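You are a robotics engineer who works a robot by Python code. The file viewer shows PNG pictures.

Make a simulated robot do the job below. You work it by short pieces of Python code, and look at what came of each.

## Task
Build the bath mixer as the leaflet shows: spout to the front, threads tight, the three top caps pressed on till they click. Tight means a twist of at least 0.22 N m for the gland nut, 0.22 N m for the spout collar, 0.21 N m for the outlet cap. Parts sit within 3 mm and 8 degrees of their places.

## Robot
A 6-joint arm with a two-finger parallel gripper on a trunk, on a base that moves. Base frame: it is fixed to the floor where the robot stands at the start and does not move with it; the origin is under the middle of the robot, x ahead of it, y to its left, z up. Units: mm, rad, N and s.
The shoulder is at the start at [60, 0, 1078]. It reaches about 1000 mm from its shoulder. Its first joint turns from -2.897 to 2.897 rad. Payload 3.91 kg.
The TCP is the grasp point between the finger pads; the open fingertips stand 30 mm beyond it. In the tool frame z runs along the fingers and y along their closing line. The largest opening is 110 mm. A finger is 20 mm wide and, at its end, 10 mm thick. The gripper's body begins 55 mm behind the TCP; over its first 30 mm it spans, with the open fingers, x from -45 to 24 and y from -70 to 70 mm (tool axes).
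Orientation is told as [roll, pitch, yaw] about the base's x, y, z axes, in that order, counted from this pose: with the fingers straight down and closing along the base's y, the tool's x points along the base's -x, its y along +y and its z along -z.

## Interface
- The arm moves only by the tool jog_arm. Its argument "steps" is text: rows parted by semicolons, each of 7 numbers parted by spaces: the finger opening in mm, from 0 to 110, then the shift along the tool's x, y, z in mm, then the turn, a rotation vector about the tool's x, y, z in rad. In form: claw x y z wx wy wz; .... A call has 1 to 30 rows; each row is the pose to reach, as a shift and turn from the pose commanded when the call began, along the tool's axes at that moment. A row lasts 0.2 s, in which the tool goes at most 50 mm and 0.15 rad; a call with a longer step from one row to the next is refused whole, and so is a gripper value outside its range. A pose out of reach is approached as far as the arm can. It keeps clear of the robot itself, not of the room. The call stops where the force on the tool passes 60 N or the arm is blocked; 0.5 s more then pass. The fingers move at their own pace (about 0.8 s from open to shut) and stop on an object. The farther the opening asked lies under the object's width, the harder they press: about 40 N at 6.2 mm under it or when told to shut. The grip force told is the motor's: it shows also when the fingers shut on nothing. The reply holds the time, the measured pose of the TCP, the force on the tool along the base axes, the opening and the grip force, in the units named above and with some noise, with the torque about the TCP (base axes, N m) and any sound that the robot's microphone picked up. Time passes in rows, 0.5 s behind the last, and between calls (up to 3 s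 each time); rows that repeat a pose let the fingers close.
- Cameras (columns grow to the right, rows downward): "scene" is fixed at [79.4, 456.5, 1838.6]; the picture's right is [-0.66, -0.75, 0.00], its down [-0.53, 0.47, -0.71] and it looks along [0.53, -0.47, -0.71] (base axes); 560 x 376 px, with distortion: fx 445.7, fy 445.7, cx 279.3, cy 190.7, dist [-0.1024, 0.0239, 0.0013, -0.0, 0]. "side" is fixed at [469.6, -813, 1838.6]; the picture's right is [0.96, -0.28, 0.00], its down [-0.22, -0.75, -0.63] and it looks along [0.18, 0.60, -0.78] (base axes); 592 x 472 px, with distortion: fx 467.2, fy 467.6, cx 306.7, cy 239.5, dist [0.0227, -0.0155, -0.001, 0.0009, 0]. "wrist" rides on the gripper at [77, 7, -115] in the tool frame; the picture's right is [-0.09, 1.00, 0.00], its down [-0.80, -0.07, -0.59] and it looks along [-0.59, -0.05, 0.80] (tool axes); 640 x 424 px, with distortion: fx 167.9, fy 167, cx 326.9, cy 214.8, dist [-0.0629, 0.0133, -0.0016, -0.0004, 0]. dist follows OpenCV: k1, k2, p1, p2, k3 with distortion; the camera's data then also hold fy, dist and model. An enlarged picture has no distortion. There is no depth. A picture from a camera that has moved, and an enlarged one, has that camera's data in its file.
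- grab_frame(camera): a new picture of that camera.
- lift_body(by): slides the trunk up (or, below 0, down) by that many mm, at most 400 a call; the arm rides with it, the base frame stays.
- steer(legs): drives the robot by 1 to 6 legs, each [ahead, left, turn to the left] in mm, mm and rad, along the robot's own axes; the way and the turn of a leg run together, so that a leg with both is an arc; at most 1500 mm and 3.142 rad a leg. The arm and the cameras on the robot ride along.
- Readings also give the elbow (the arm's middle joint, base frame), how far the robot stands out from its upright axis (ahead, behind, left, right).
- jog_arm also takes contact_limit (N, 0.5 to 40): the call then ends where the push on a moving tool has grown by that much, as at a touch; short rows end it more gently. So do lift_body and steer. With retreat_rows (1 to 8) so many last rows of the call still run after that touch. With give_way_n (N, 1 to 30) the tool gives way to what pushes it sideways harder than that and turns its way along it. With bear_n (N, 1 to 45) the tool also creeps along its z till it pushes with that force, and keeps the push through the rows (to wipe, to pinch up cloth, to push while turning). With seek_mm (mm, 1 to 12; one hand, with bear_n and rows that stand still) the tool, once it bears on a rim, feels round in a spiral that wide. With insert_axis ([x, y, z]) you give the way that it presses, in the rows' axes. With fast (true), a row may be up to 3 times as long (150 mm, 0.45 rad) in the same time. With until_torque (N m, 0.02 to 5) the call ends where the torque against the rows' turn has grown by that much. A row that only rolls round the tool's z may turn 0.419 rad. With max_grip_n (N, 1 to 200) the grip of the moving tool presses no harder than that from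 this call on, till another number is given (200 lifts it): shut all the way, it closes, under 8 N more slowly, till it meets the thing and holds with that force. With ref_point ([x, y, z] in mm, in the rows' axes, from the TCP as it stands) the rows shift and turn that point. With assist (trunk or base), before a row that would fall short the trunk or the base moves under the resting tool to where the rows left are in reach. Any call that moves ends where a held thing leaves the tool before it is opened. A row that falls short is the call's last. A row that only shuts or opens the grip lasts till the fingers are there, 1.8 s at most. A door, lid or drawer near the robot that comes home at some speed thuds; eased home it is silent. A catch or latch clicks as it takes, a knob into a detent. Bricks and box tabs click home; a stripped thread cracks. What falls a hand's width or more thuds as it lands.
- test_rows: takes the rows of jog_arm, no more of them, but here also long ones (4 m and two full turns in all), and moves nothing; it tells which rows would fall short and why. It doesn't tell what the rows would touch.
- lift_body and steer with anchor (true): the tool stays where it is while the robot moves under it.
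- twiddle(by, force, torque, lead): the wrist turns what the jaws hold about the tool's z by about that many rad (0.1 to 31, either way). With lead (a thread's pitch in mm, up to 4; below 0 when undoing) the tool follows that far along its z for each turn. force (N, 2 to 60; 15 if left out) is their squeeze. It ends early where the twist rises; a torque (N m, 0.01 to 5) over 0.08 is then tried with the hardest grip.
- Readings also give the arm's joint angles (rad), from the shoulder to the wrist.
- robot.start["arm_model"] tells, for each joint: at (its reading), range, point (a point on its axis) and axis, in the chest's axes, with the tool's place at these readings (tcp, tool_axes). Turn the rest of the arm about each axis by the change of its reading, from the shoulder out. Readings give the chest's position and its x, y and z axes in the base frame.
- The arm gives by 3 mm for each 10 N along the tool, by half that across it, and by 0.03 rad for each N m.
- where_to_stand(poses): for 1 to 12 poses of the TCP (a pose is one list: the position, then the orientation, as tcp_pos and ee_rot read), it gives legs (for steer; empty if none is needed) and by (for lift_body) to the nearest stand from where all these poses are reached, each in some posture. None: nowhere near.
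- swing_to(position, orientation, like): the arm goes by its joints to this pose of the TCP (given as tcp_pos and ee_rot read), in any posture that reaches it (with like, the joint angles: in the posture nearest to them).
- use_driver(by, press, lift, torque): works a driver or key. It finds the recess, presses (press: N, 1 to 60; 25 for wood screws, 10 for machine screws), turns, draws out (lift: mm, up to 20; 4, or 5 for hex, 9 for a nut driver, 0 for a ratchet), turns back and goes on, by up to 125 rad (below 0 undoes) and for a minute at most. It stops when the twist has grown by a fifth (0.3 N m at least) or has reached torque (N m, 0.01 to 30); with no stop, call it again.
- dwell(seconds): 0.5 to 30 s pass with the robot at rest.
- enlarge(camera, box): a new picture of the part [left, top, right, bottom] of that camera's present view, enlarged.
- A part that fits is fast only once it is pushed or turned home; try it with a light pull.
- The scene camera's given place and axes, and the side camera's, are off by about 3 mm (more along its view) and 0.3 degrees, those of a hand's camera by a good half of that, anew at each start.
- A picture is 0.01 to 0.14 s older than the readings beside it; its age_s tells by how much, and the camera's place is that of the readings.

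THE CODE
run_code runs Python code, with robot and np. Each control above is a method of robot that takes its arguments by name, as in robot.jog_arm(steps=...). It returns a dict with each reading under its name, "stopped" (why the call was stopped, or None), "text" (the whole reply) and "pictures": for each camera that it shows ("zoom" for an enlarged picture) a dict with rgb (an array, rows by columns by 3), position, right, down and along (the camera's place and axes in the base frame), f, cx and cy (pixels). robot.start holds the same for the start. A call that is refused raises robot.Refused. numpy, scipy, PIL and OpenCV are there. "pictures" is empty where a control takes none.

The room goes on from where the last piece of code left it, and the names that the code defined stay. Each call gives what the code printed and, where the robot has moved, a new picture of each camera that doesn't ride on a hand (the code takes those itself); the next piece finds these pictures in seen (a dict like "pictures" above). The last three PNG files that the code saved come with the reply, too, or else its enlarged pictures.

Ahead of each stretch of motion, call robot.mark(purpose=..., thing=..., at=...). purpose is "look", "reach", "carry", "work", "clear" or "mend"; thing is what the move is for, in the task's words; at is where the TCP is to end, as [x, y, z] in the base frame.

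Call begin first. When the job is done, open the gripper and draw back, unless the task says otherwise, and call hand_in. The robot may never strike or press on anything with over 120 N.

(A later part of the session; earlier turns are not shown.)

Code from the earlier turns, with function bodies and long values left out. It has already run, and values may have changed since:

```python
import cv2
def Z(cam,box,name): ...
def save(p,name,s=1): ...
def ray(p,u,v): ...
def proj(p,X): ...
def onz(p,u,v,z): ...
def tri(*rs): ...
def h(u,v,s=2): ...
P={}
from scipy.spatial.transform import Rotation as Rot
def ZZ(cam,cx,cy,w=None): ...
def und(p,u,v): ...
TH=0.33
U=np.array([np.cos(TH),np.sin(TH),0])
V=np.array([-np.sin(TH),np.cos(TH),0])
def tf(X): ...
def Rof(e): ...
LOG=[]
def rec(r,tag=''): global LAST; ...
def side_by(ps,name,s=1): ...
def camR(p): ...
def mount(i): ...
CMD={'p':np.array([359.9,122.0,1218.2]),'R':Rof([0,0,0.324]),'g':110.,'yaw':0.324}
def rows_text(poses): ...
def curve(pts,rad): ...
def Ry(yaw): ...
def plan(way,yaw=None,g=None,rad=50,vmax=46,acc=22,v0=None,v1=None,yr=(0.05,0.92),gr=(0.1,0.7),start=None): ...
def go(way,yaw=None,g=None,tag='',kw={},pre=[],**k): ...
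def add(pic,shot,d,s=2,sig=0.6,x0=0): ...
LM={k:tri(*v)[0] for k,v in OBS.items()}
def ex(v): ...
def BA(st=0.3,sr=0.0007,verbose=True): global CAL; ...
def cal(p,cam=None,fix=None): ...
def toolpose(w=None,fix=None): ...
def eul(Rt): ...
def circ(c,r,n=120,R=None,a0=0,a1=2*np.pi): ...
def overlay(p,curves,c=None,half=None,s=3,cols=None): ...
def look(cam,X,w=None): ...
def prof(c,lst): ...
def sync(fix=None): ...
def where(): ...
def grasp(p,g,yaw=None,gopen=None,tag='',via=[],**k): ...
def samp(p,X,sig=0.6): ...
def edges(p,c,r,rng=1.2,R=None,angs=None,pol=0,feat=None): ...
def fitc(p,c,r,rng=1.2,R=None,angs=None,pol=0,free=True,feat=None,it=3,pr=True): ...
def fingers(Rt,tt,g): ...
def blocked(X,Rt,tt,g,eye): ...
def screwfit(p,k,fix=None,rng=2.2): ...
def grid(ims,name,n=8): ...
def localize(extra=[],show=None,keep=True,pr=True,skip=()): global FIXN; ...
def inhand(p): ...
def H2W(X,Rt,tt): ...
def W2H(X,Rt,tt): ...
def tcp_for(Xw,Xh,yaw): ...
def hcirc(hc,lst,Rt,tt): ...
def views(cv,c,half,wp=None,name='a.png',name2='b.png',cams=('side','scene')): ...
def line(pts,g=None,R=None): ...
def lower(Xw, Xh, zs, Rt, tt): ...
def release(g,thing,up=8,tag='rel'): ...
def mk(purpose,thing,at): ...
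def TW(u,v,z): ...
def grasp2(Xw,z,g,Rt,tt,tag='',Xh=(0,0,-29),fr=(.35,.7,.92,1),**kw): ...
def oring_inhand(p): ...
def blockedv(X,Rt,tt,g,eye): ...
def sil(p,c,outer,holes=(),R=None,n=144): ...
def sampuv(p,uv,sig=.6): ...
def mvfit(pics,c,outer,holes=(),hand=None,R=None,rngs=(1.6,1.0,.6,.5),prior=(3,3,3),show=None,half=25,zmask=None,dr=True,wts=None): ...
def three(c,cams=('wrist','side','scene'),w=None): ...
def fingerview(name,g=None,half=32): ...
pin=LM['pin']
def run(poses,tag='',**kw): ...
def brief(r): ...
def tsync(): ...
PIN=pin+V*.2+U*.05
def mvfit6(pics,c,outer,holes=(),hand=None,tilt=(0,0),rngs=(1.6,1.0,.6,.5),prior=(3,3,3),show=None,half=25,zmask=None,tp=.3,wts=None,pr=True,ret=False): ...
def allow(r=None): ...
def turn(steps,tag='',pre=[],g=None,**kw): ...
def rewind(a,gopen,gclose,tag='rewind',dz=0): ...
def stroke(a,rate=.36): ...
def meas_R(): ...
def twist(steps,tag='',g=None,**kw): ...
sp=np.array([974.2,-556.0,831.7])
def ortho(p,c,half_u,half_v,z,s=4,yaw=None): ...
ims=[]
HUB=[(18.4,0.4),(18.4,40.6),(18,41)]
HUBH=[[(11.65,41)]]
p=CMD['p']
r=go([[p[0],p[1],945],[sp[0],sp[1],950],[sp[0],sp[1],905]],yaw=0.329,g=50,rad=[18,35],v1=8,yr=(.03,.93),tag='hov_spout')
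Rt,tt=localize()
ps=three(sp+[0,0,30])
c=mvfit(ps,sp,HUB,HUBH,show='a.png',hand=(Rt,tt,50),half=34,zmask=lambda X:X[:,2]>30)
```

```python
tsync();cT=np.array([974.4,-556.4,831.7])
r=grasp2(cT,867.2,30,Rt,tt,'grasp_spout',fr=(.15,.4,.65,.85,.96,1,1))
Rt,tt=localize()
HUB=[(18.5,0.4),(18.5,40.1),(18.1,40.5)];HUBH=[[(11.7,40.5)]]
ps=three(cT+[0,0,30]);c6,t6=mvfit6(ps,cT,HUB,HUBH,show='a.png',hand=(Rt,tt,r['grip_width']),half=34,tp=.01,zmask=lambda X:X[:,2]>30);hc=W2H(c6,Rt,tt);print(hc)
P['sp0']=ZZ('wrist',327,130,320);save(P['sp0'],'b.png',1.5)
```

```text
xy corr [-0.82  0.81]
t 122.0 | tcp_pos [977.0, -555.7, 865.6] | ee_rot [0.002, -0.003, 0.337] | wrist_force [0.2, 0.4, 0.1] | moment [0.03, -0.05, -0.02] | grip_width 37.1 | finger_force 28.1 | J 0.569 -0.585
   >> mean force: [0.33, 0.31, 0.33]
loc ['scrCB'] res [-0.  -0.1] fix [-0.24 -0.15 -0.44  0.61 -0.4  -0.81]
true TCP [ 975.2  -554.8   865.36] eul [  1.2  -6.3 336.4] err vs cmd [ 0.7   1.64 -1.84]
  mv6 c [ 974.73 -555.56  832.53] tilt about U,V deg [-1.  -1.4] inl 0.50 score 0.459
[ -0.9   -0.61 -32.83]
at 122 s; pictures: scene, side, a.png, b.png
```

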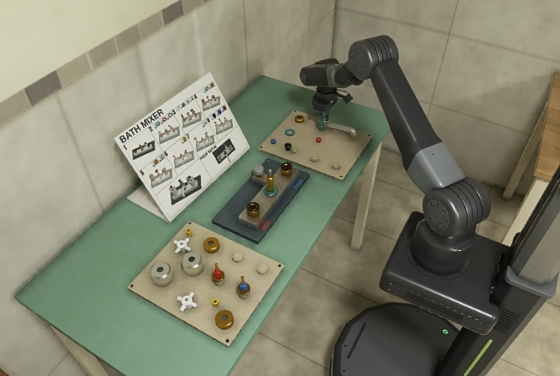

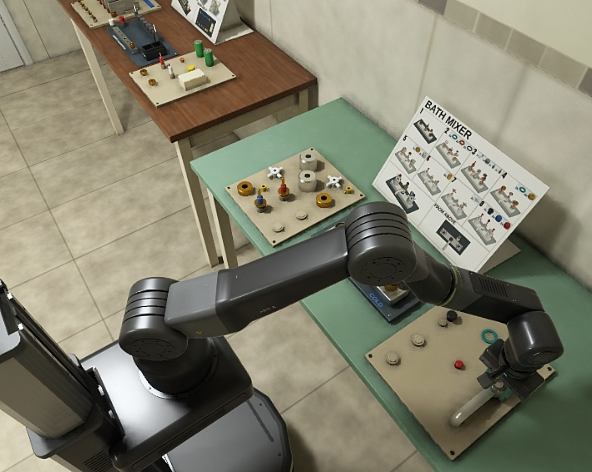

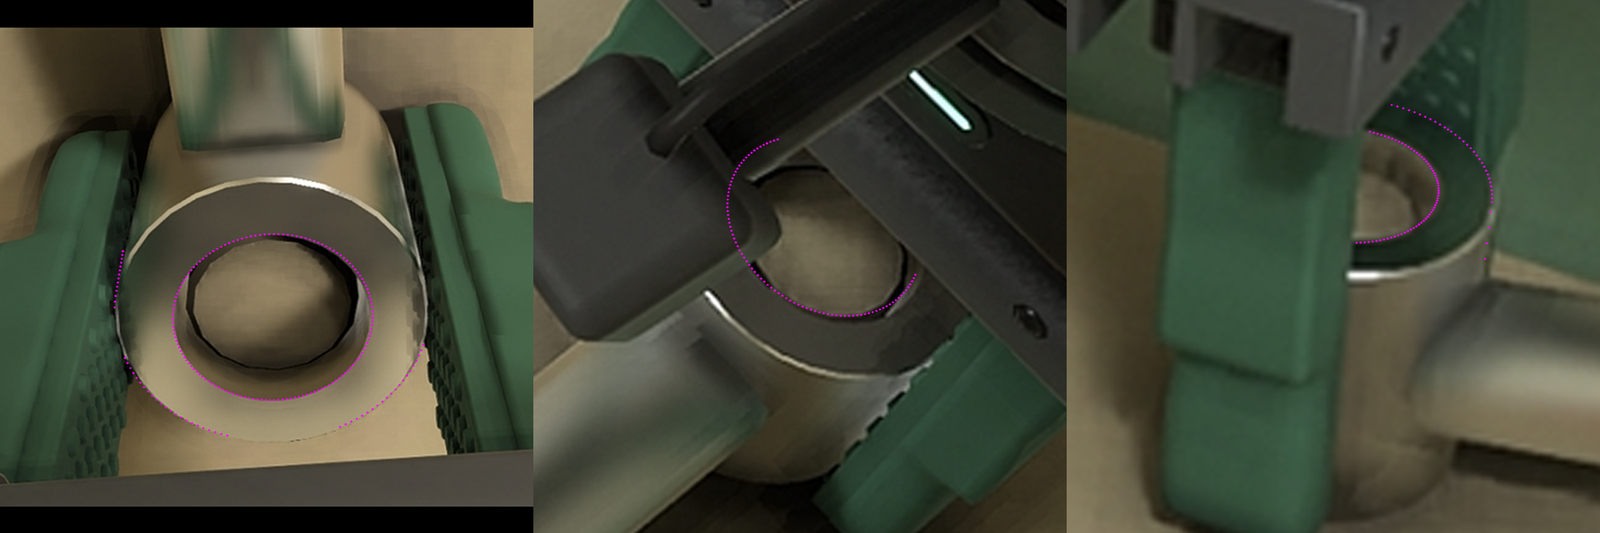

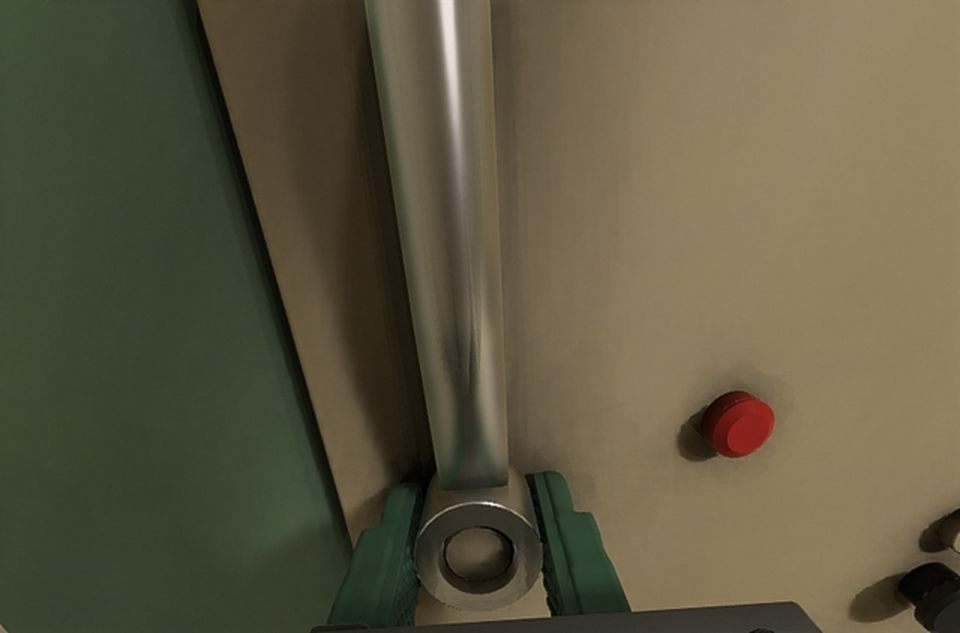

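```python
tsync();hc=np.array([-.5,0,-33.5])
tgt=tcp_for([PIN[0],PIN[1],937],hc,0.326)
mk('carry','spout',[tgt[0],tgt[1],907])
p=CMD['p']
r=go([[p[0],p[1],1018],[tgt[0],tgt[1],1018],tgt],yaw=0.323,rad=[100,24],v0=6,v1=7,yr=(.2,.8),tag='spout_post')
Rt,tt=localize()
ps=three(H2W(hc+[0,0,20],Rt,tt));c6,t6=mvfit6(ps,H2W(hc,Rt,tt),HUB,HUBH,hand=(Rt,tt,r['grip_width']),half=36,tp=.03,show='c.png');print(W2H(c6,Rt,tt))
R6=ex([*t6,0])
cv=[circ(c6,18.5,R=R6),circ(c6+R6@[0,0,40.5],11.7,R=R6)]+prof(PIN,[(3,pin[2]),(11,929.5),(11,900),(18.3,873.3)])
views(cv,c6+[0,0,5],45,name='a.png',name2='b.png')
```

```text
rows 20
t 126.3 | tcp_pos [820.5, -165.7, 971.6] | ee_rot [0.001, -0.008, 0.326] | wrist_force [0.5, -0.4, -1.1] | moment [0.01, -0.06, -0.01] | grip_width 36.7 | finger_force 40.2 | J -0.119 0.117
  rej L2 [5.05 0.43 0.12]
loc ['scrHF', 'scrCF', 'R1', 'scrHB', 'scrCB', 'R3'] res [ 0.1 -0.1 -0.5 -0.   0.2 -0.5 -0.5  0.2  0.6  0.7  0.3  0.2] fix [-0.93  0.23  0.71  0.76 -0.2   0.53]
true TCP [ 820.24 -165.88  972.06] eul [ -1.2  -6.7 325.8] err vs cmd [-1.73 -1.95  1.56]
  mv6 c [ 822.34 -165.35  938.15] tilt about U,V deg [-0.2 -5.5] inl 0.66 score 0.413
[  1.93  -0.13 -33.92]
at 126 s; pictures: scene, side, c.png, a.png, b.png
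```

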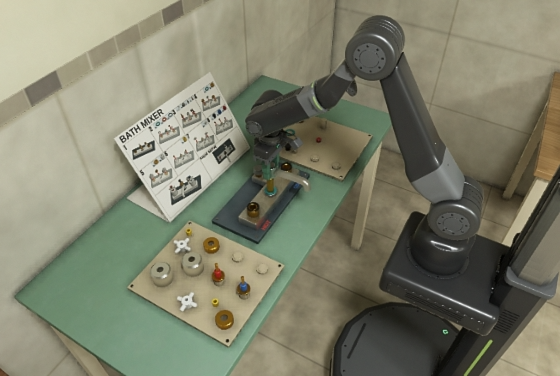

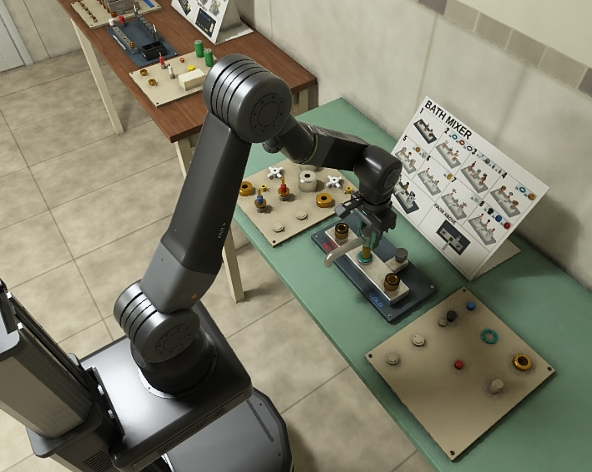

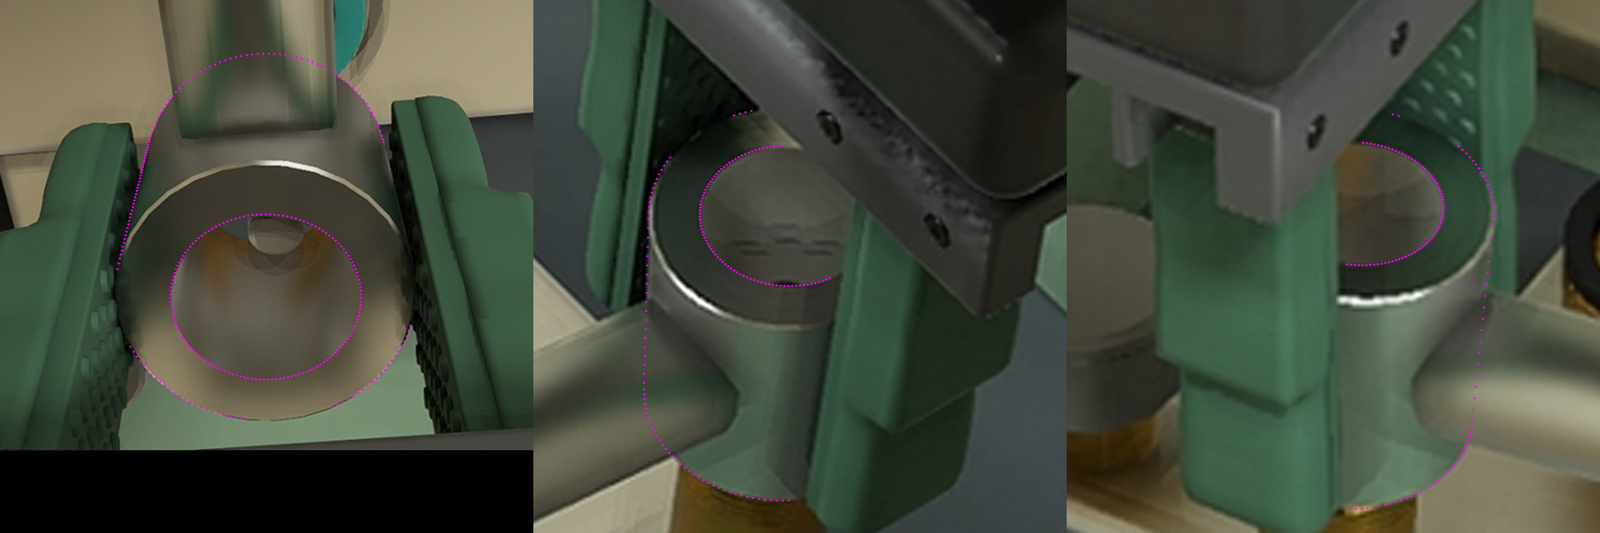

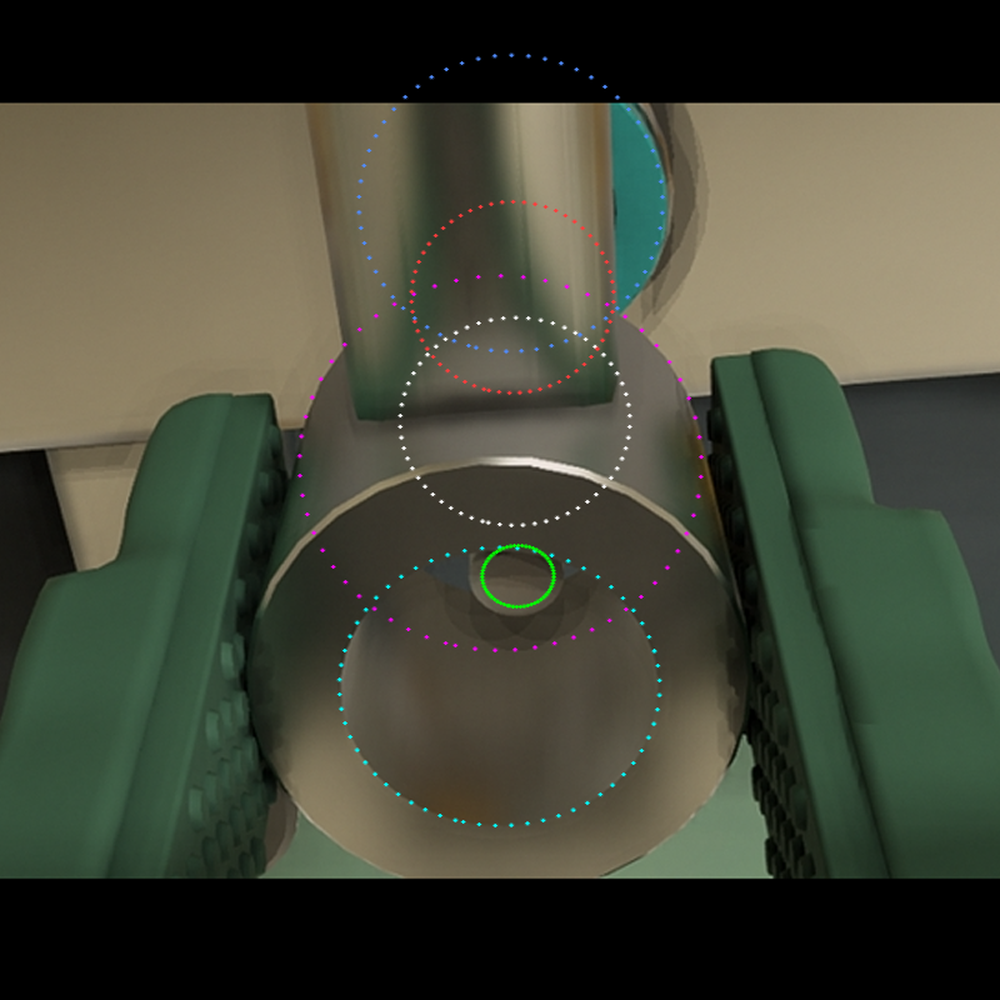

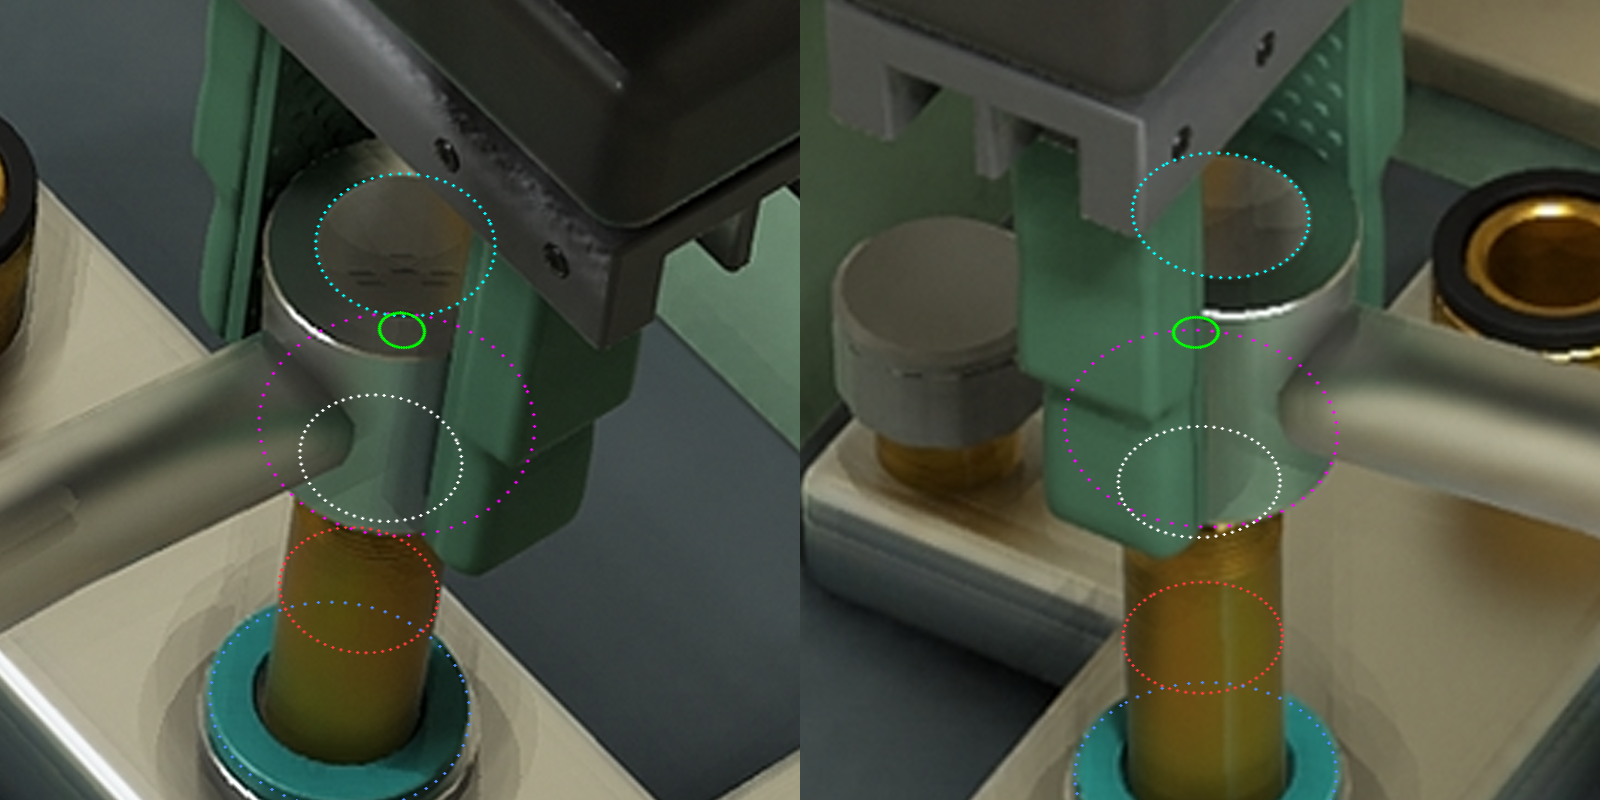

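```python
tsync()
def pivot_rows(Xw_now,Xw_goal_xy,rot,zs,nrot=3):
    # rotate the hand by rotvec rot about the held point, bring that point over the goal, then go through heights zs
    out=[];p0=CMD['p'];Rc=CMD['R'];X0=np.array(Xw_now)
    for i,z in enumerate(zs):
        f=min(1,(i+1)/nrot);f=f*f*(3-2*f);Q=ex(np.array(rot)*f)
        X=np.r_[X0[:2]+(np.array(Xw_goal_xy[:2])-X0[:2])*f,z]
        out.append((CMD['g'],X+Q@(p0-X0),Q@Rc))
    return out
hc=W2H(c6,Rt,tt);Rin=Rt.T@R6
zs=[937.5,936.5,935,933,930.5,927.5,924]+list(np.linspace(919.5,878,10))+[875,873.3,872]
r=run(pivot_rows(c6,PIN-U*.1,-np.array([*t6,0])*1.05,zs),'spout_down',contact_limit=8)
Rt,tt=localize()
R6=Rt@Rin;t6=Rot.from_matrix(R6).as_rotvec()[:2]
ps=three(H2W(hc+[0,0,20],Rt,tt));c6,t6=mvfit6(ps,H2W(hc,Rt,tt),HUB,HUBH,hand=(Rt,tt,r['grip_width']),half=36,tp=.03,tilt=(0,0),show='c.png');print(W2H(c6,Rt,tt))
```

```text
t 131.3 | tcp_pos [822.6, -163.3, 909.5] | ee_rot [0.006, 0.101, 0.325] | wrist_force [0.4, -0.9, 0.2] | moment [0.01, -0.09, 0.0] | grip_width 36.7 | finger_force 39.8 | J -0.115 0.101
   >> stopped in row 20: the force on the tool changed by as much as was asked; the commanded pose now lies on the row's line, as far along as the tool got
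  rej L2 [4.88 0.47 1.56]
loc ['scrHF', 'scrCF', 'R1', 'R3'] res [ 0.2 -0.1 -0.3 -0.1  0.1  0.4 -0.2 -0.3] fix [ 0.58 -0.47  0.18 -2.55  1.68 -0.17]
true TCP [ 822.45 -163.79  909.04] eul [  6.6  96.9 325.1] err vs cmd [-0.13 -0.09  3.08]
  mv6 c [ 820.78 -163.97  875.04] tilt about U,V deg [0.6 1.2] inl 0.51 score 0.382
[  1.66   0.13 -33.99]
at 131 s; pictures: scene, side, c.png
```

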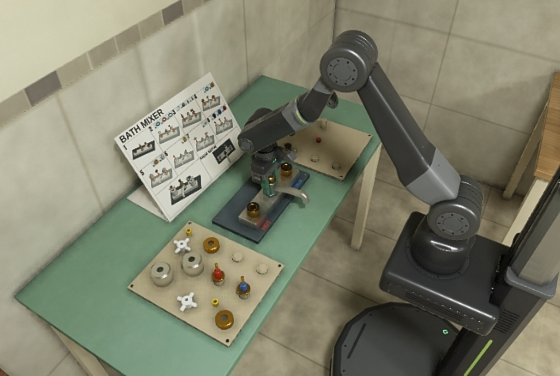

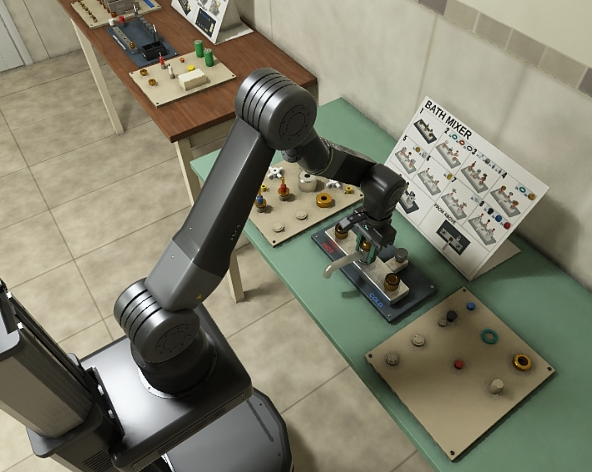

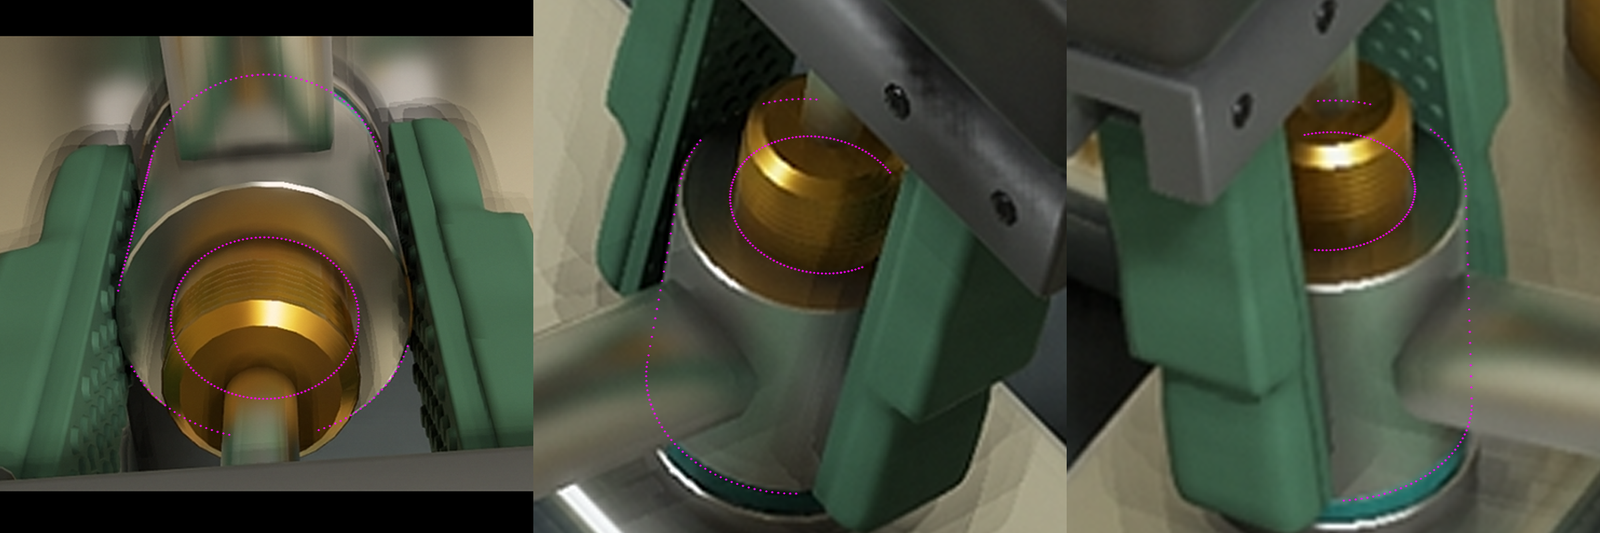

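```python
hot=np.array([*LM['hot'][:2],892.8]);cold=np.array([*LM['cold'][:2],892.8])
d=hot-cold;THM=np.arctan2(-d[0],d[1]);print('mixer yaw',THM, np.arctan2(*( (LM['scrHF']-LM['scrCF'])[:2]*[-1,1])),np.arctan2(*( (LM['scrHB']-LM['scrCB'])[:2]*[-1,1])))
def spoutview(name,cams=('wrist','side')):
    ims=[]
    for k in cams:
        p=cal(ZZ('wrist',327,110,330),fix=CAL['shot'].get(len(LOG)-1)) if k=='wrist' else cal(look(k,PIN-U*55-[0,0,60],110))
        im=ortho(p,PIN-U*55,100,45,899,yaw=THM).copy();cv2.line(im,(180,0),(180,800),(255,0,255),1);ims.append(im)
    side_by(ims,name,1.2)
spoutview('a.png')
```

```text
mixer yaw 0.3278505657985841 0.3263711311092833 0.32671548760545255
at 131 s; pictures: a.png
```

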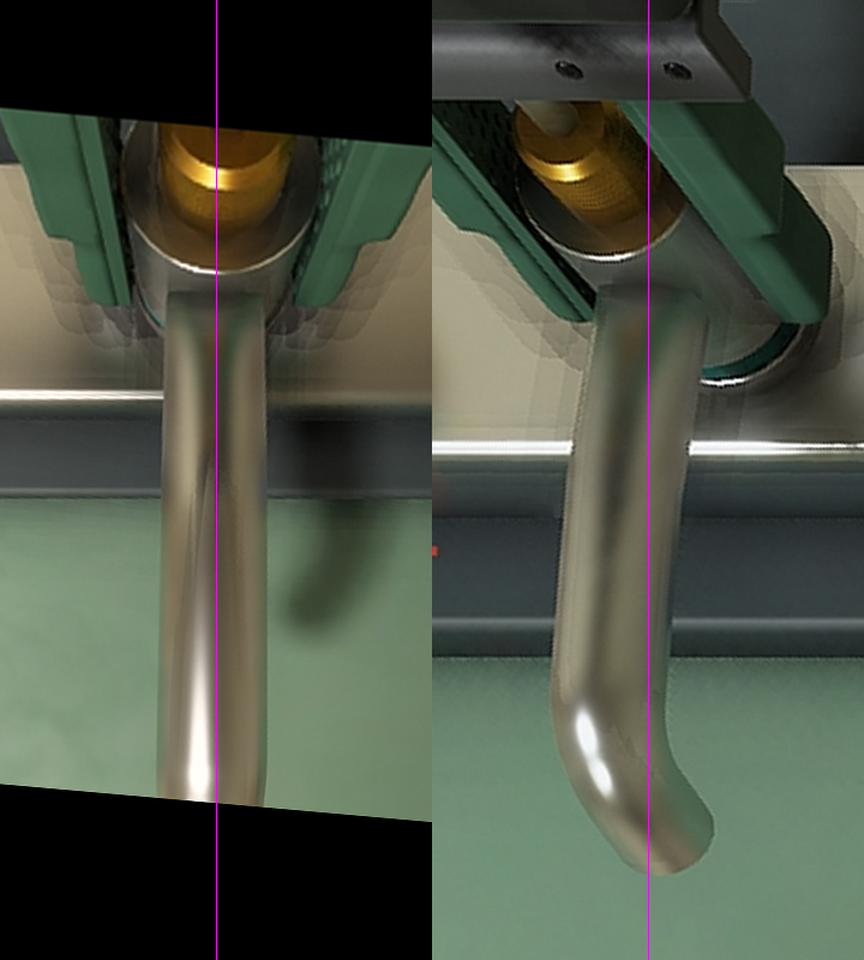

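```python
tsync()
release(52,'spout',up=10)
Rt,tt=localize(pr=False)
for k,nm in(('red','a.png'),('blue','b.png')):
    c=LM[k];print(c)
    cv=prof(c,[(3,c[2]),(8.7,886),(8.7,864),(18.3,864),(15,848),(15,831.7)])
    side_by([overlay(p,cv,c-[0,0,42],48) for p in [cal(P['sideL']),cal(P['sceneL'])]],nm)
ps=three(PIN*[1,1,0]+[0,0,893]);c6,t6=mvfit6(ps,[PIN[0],PIN[1],874],HUB,[],hand=(Rt,tt,52),half=36,tp=.03,show='c.png')
```

```text
t 132.7 | tcp_pos [822.5, -162.1, 919.7] | ee_rot [0.006, 0.101, 0.325] | wrist_force [0.5, -0.6, 0.2] | moment [-0.01, 0.0, 0.0] | grip_width 51.7 | finger_force 0.0 | J -0.117 0.103
[682.43 136.69 913.3 ]
[606.85 111.46 913.29]
  mv6 c [ 822.31 -164.24  875.72] tilt about U,V deg [ 0.2 -2.2] inl 0.52 score 0.376
at 133 s; pictures: scene, side, a.png, b.png, c.png
```

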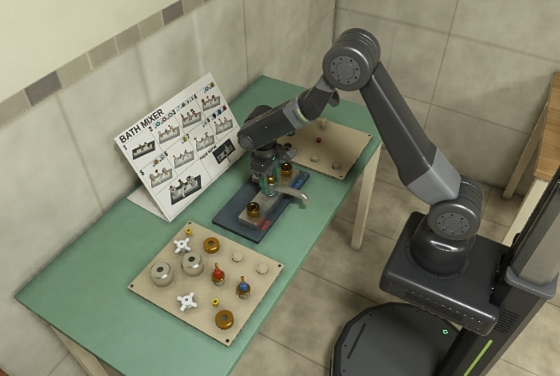

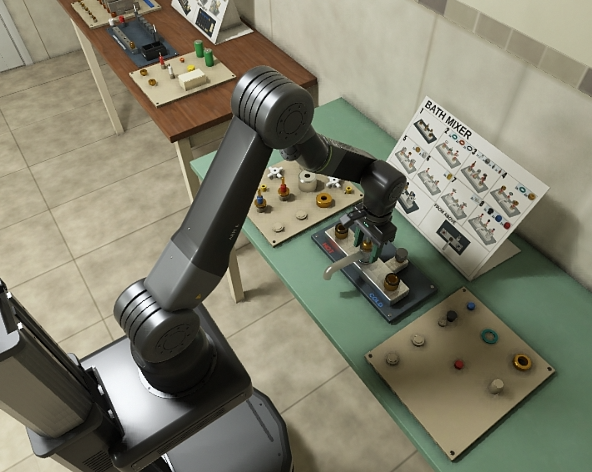

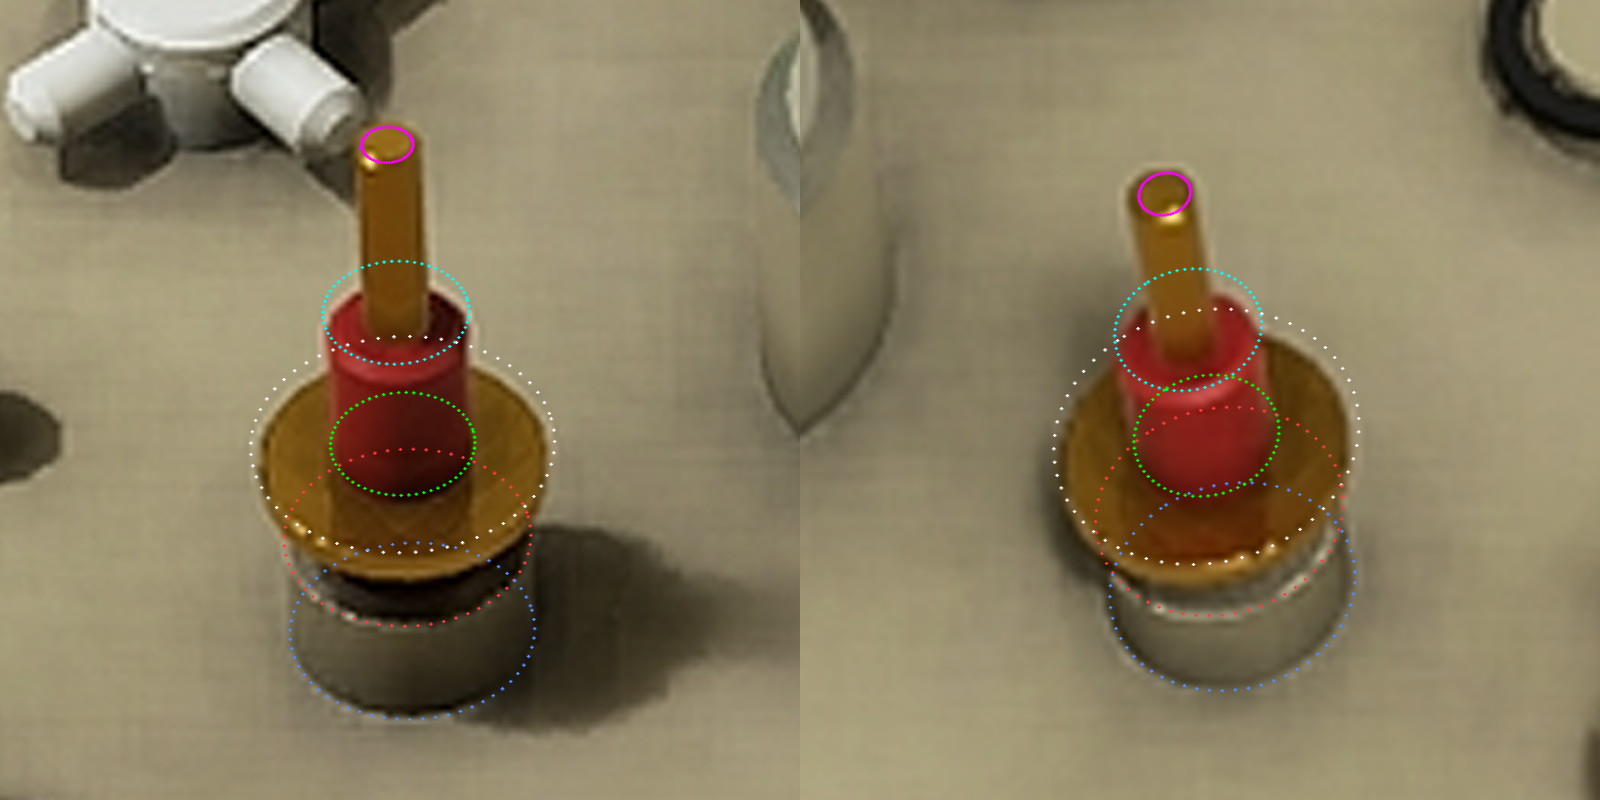

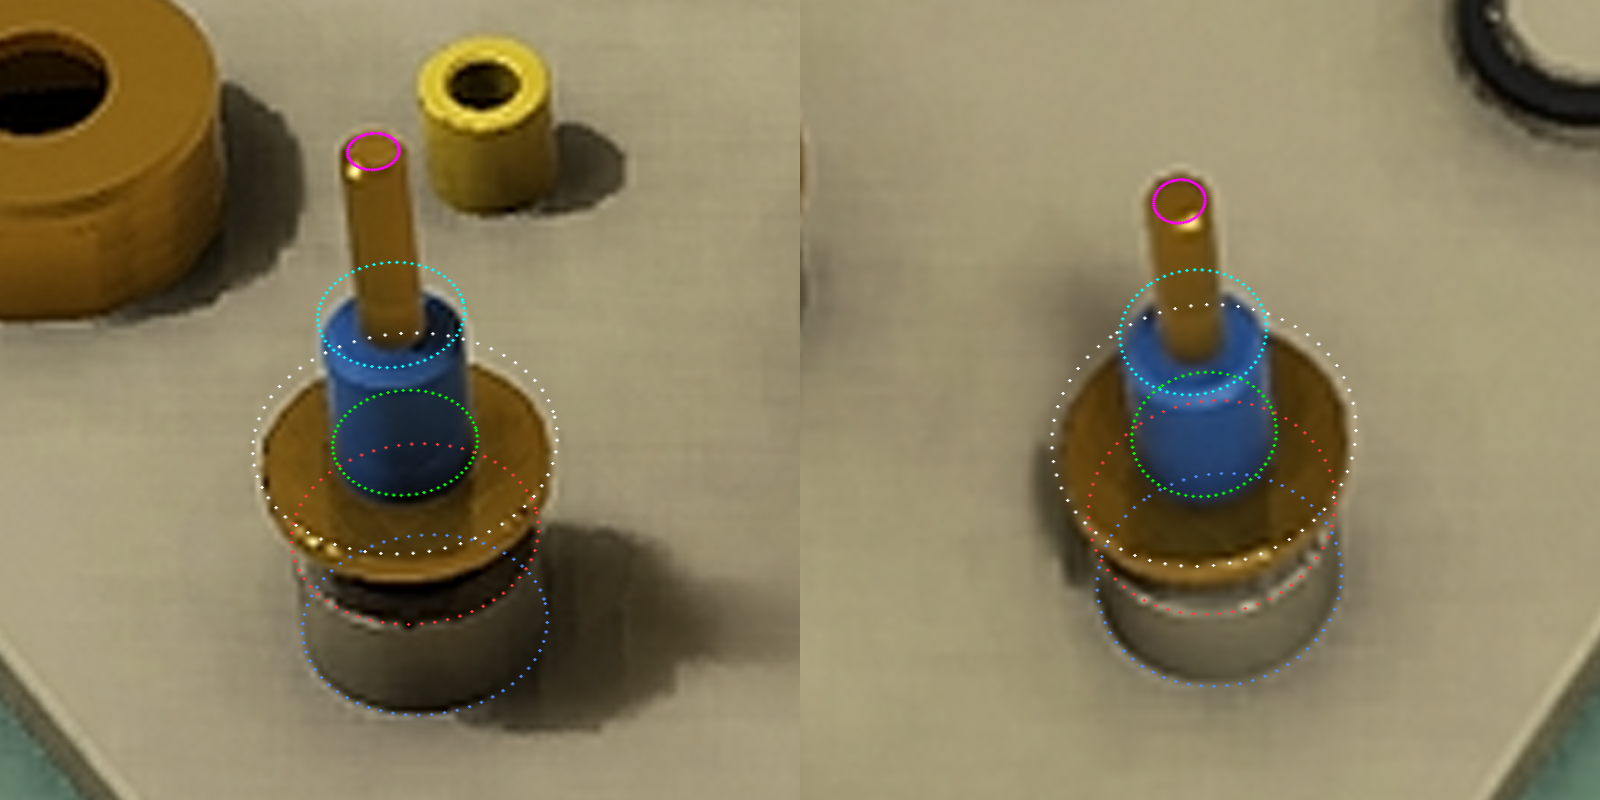

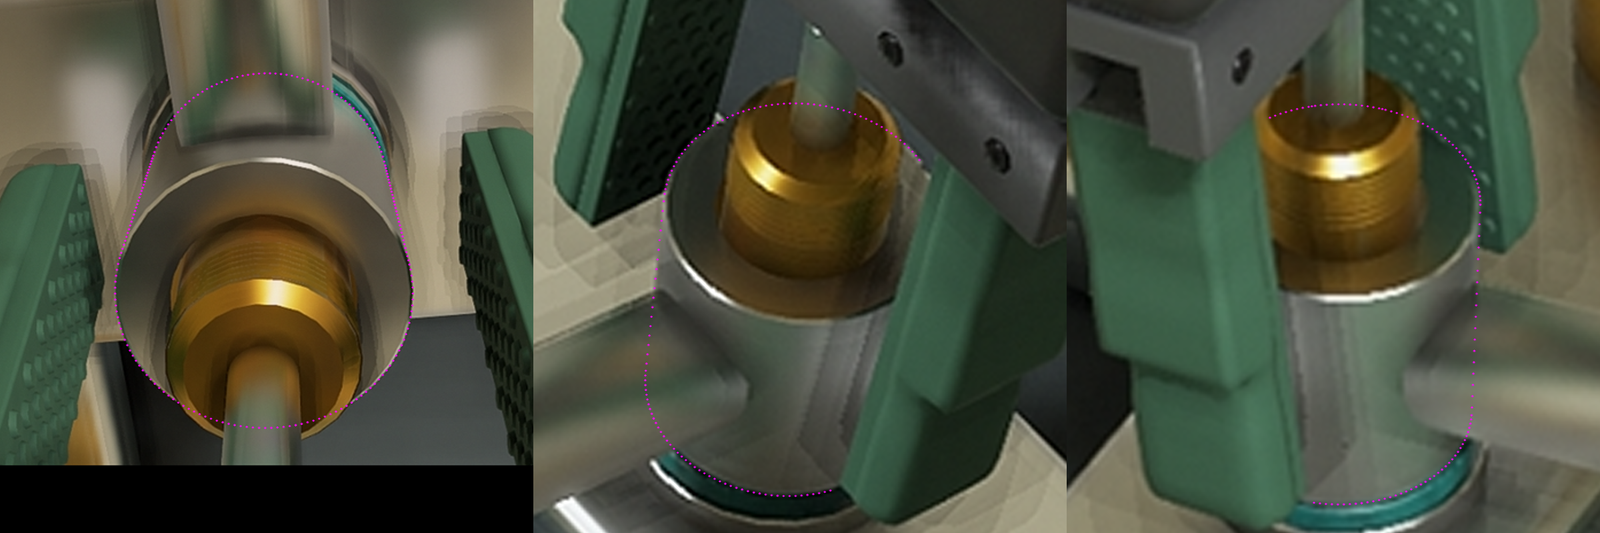

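```python
tsync();c=np.array([*LM['red'][:2],861.2])
mk('reach','red cartridge',[c[0],c[1],896])
p=CMD['p'];Rstart=CMD['R']
ps,yw=plan([p-U*20+[0,0,40],p-U*50+V*10+[0,0,52],[c[0],c[1],975],[c[0],c[1],916]],yaw=0.33,g=30,gr=(.25,.7),rad=[20,25,25],v0=14,v1=8)
ps=[(g,q,ex(Rot.from_matrix(Rstart@R.T).as_rotvec()*max(0,1-(i+1)/6))@R) for i,(g,q,R) in enumerate(ps)]
r=run(ps,'hov_red');CMD['yaw']=yw
Rt,tt=localize()
FLG=[(17.1,-1.3),(17.5,-.9),(17.5,.9),(17.1,1.3)]
ps=three(c+[0,0,10]);c=mvfit(ps,c,FLG,[],show='a.png',hand=(Rt,tt,30),half=34,zmask=lambda X:X@U<6)
cT=c
cv=prof(c,[(3,913.3),(8.4,882.5),(8.4,862.5),(17.5,862)])
views(cv,c+[0,0,25],40,name='b.png',name2='c.png')
```

```text
t 136.7 | tcp_pos [682.0, 135.6, 915.3] | ee_rot [-0.001, 0.0, 0.33] | wrist_force [-0.1, 0.5, 0.6] | moment [0.01, 0.0, -0.01] | grip_width 29.7 | finger_force 0.0 | J -0.707 0.7
  rej R2 [4.99 0.45 0.03]
loc ['L1', 'L4', 'scrHF', 'scrCB'] res [-0.1  0.1  0.1 -0.6 -0.1  0.5  0.2 -0.1] fix [-1.25 -0.19 -0.86  2.14  0.    1.34]
true TCP [681.9  135.24 915.85] eul [ -2.9   1.6 330.1] err vs cmd [-0.53 -1.45 -0.15]
  mv c [683.37 137.43 859.8 ] dr 0.00 inl 0.48
at 137 s; pictures: scene, side, a.png, b.png, c.png
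```

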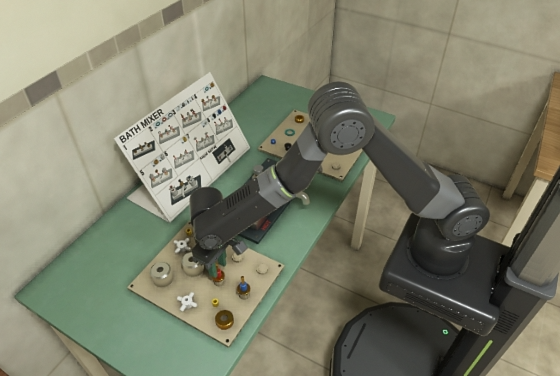

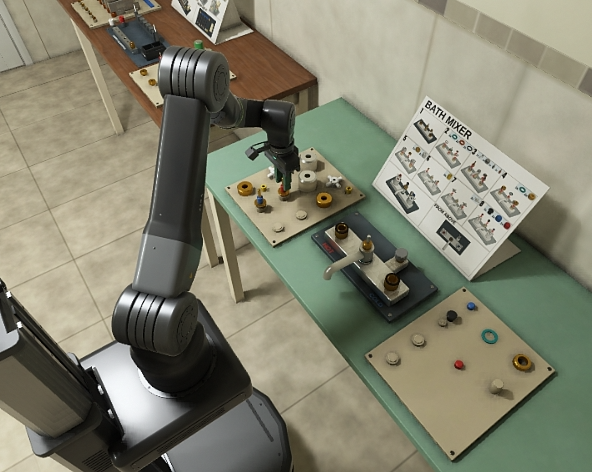

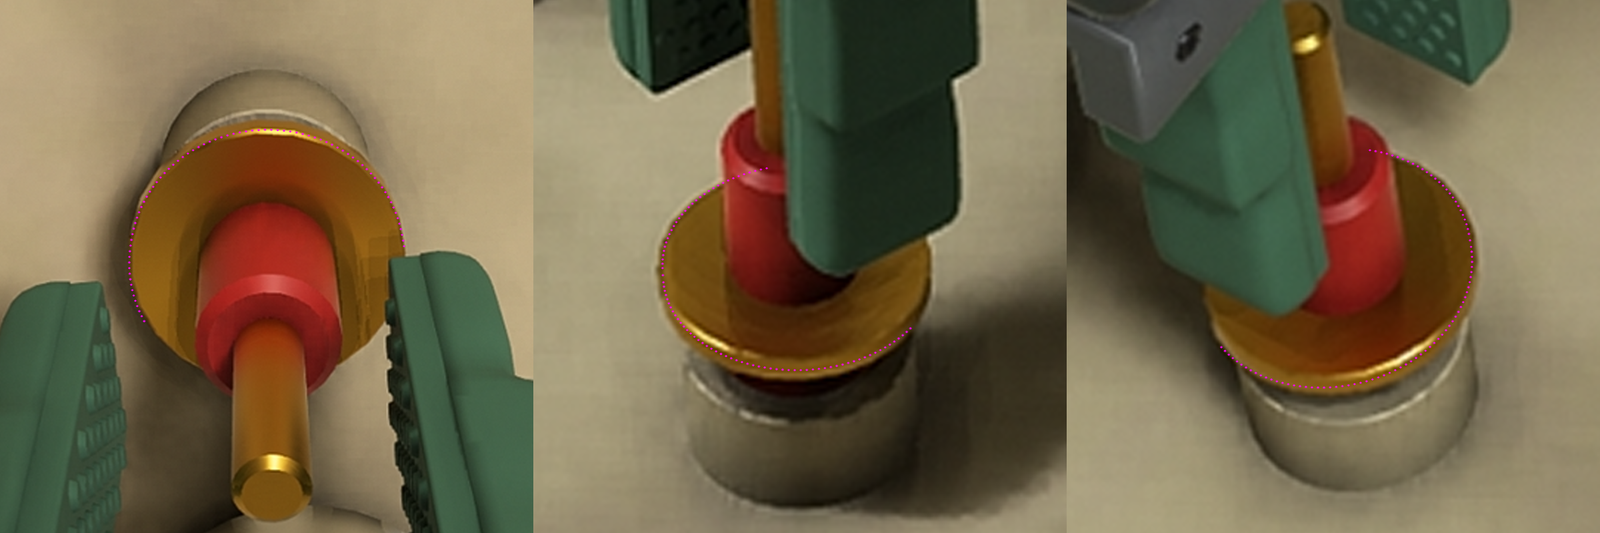

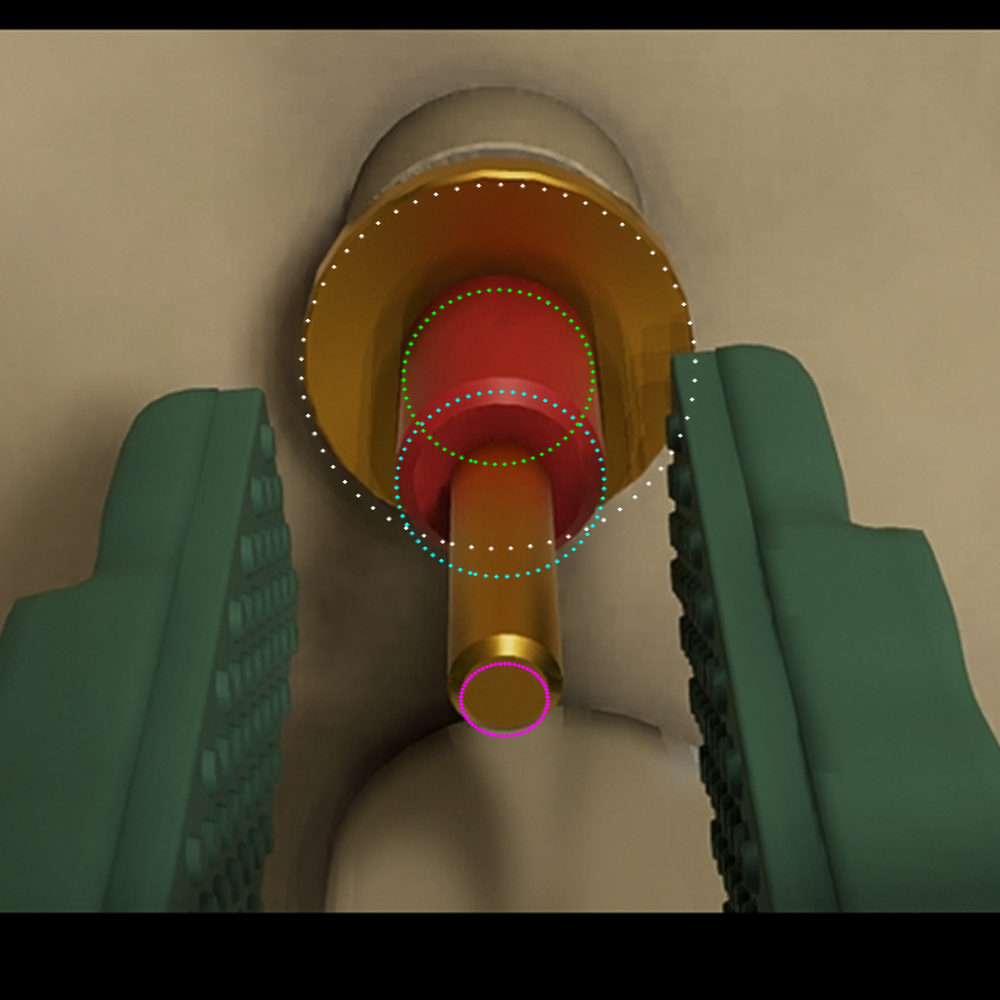

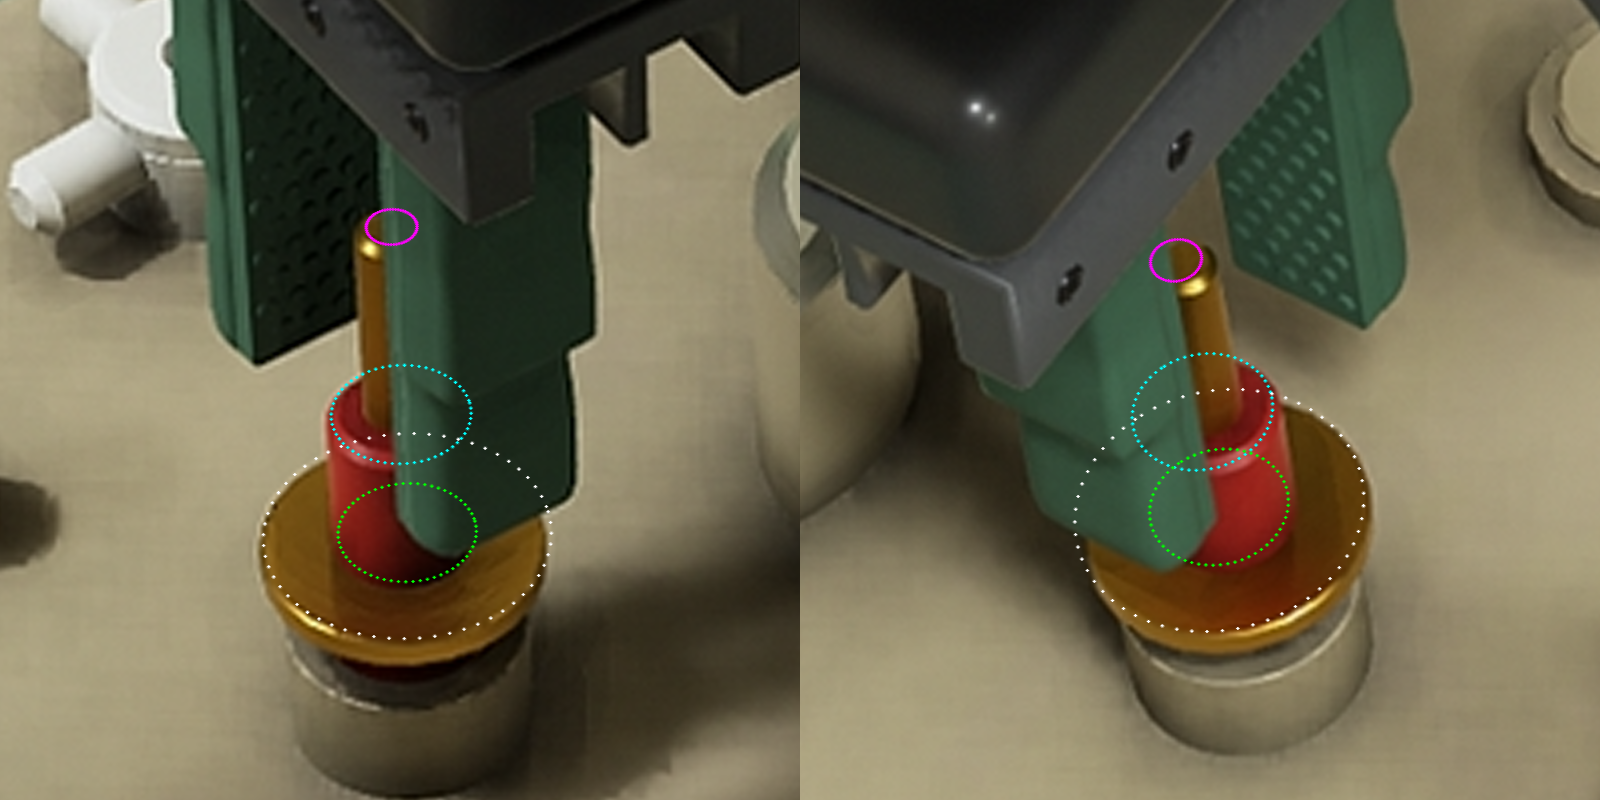

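```python
c=LM['red'].copy()
ps=three(c-[0,0,30])
a,_=fitc(ps[0],c,2.8,.7)
def cartcv(c,R=None):
    R=np.eye(3) if R is None else R;c=np.array(c)
    return [circ(c+R@[0,0,z],r,R=R) for r,z in[(2.8,54.7),(8.3,23.5),(8.3,3.3),(17.4,2.7),(17.4,.5),(9.5,-26)]]
c0=np.array([*c[:2],858.6])
views(cartcv(c0),c0+[0,0,25],40,name='b.png',name2='c.png')
```

```text
fit c [682.89 137.37 913.3 ] r 3.12 mad 0.064 inl 0.83
at 137 s; pictures: b.png, c.png
```

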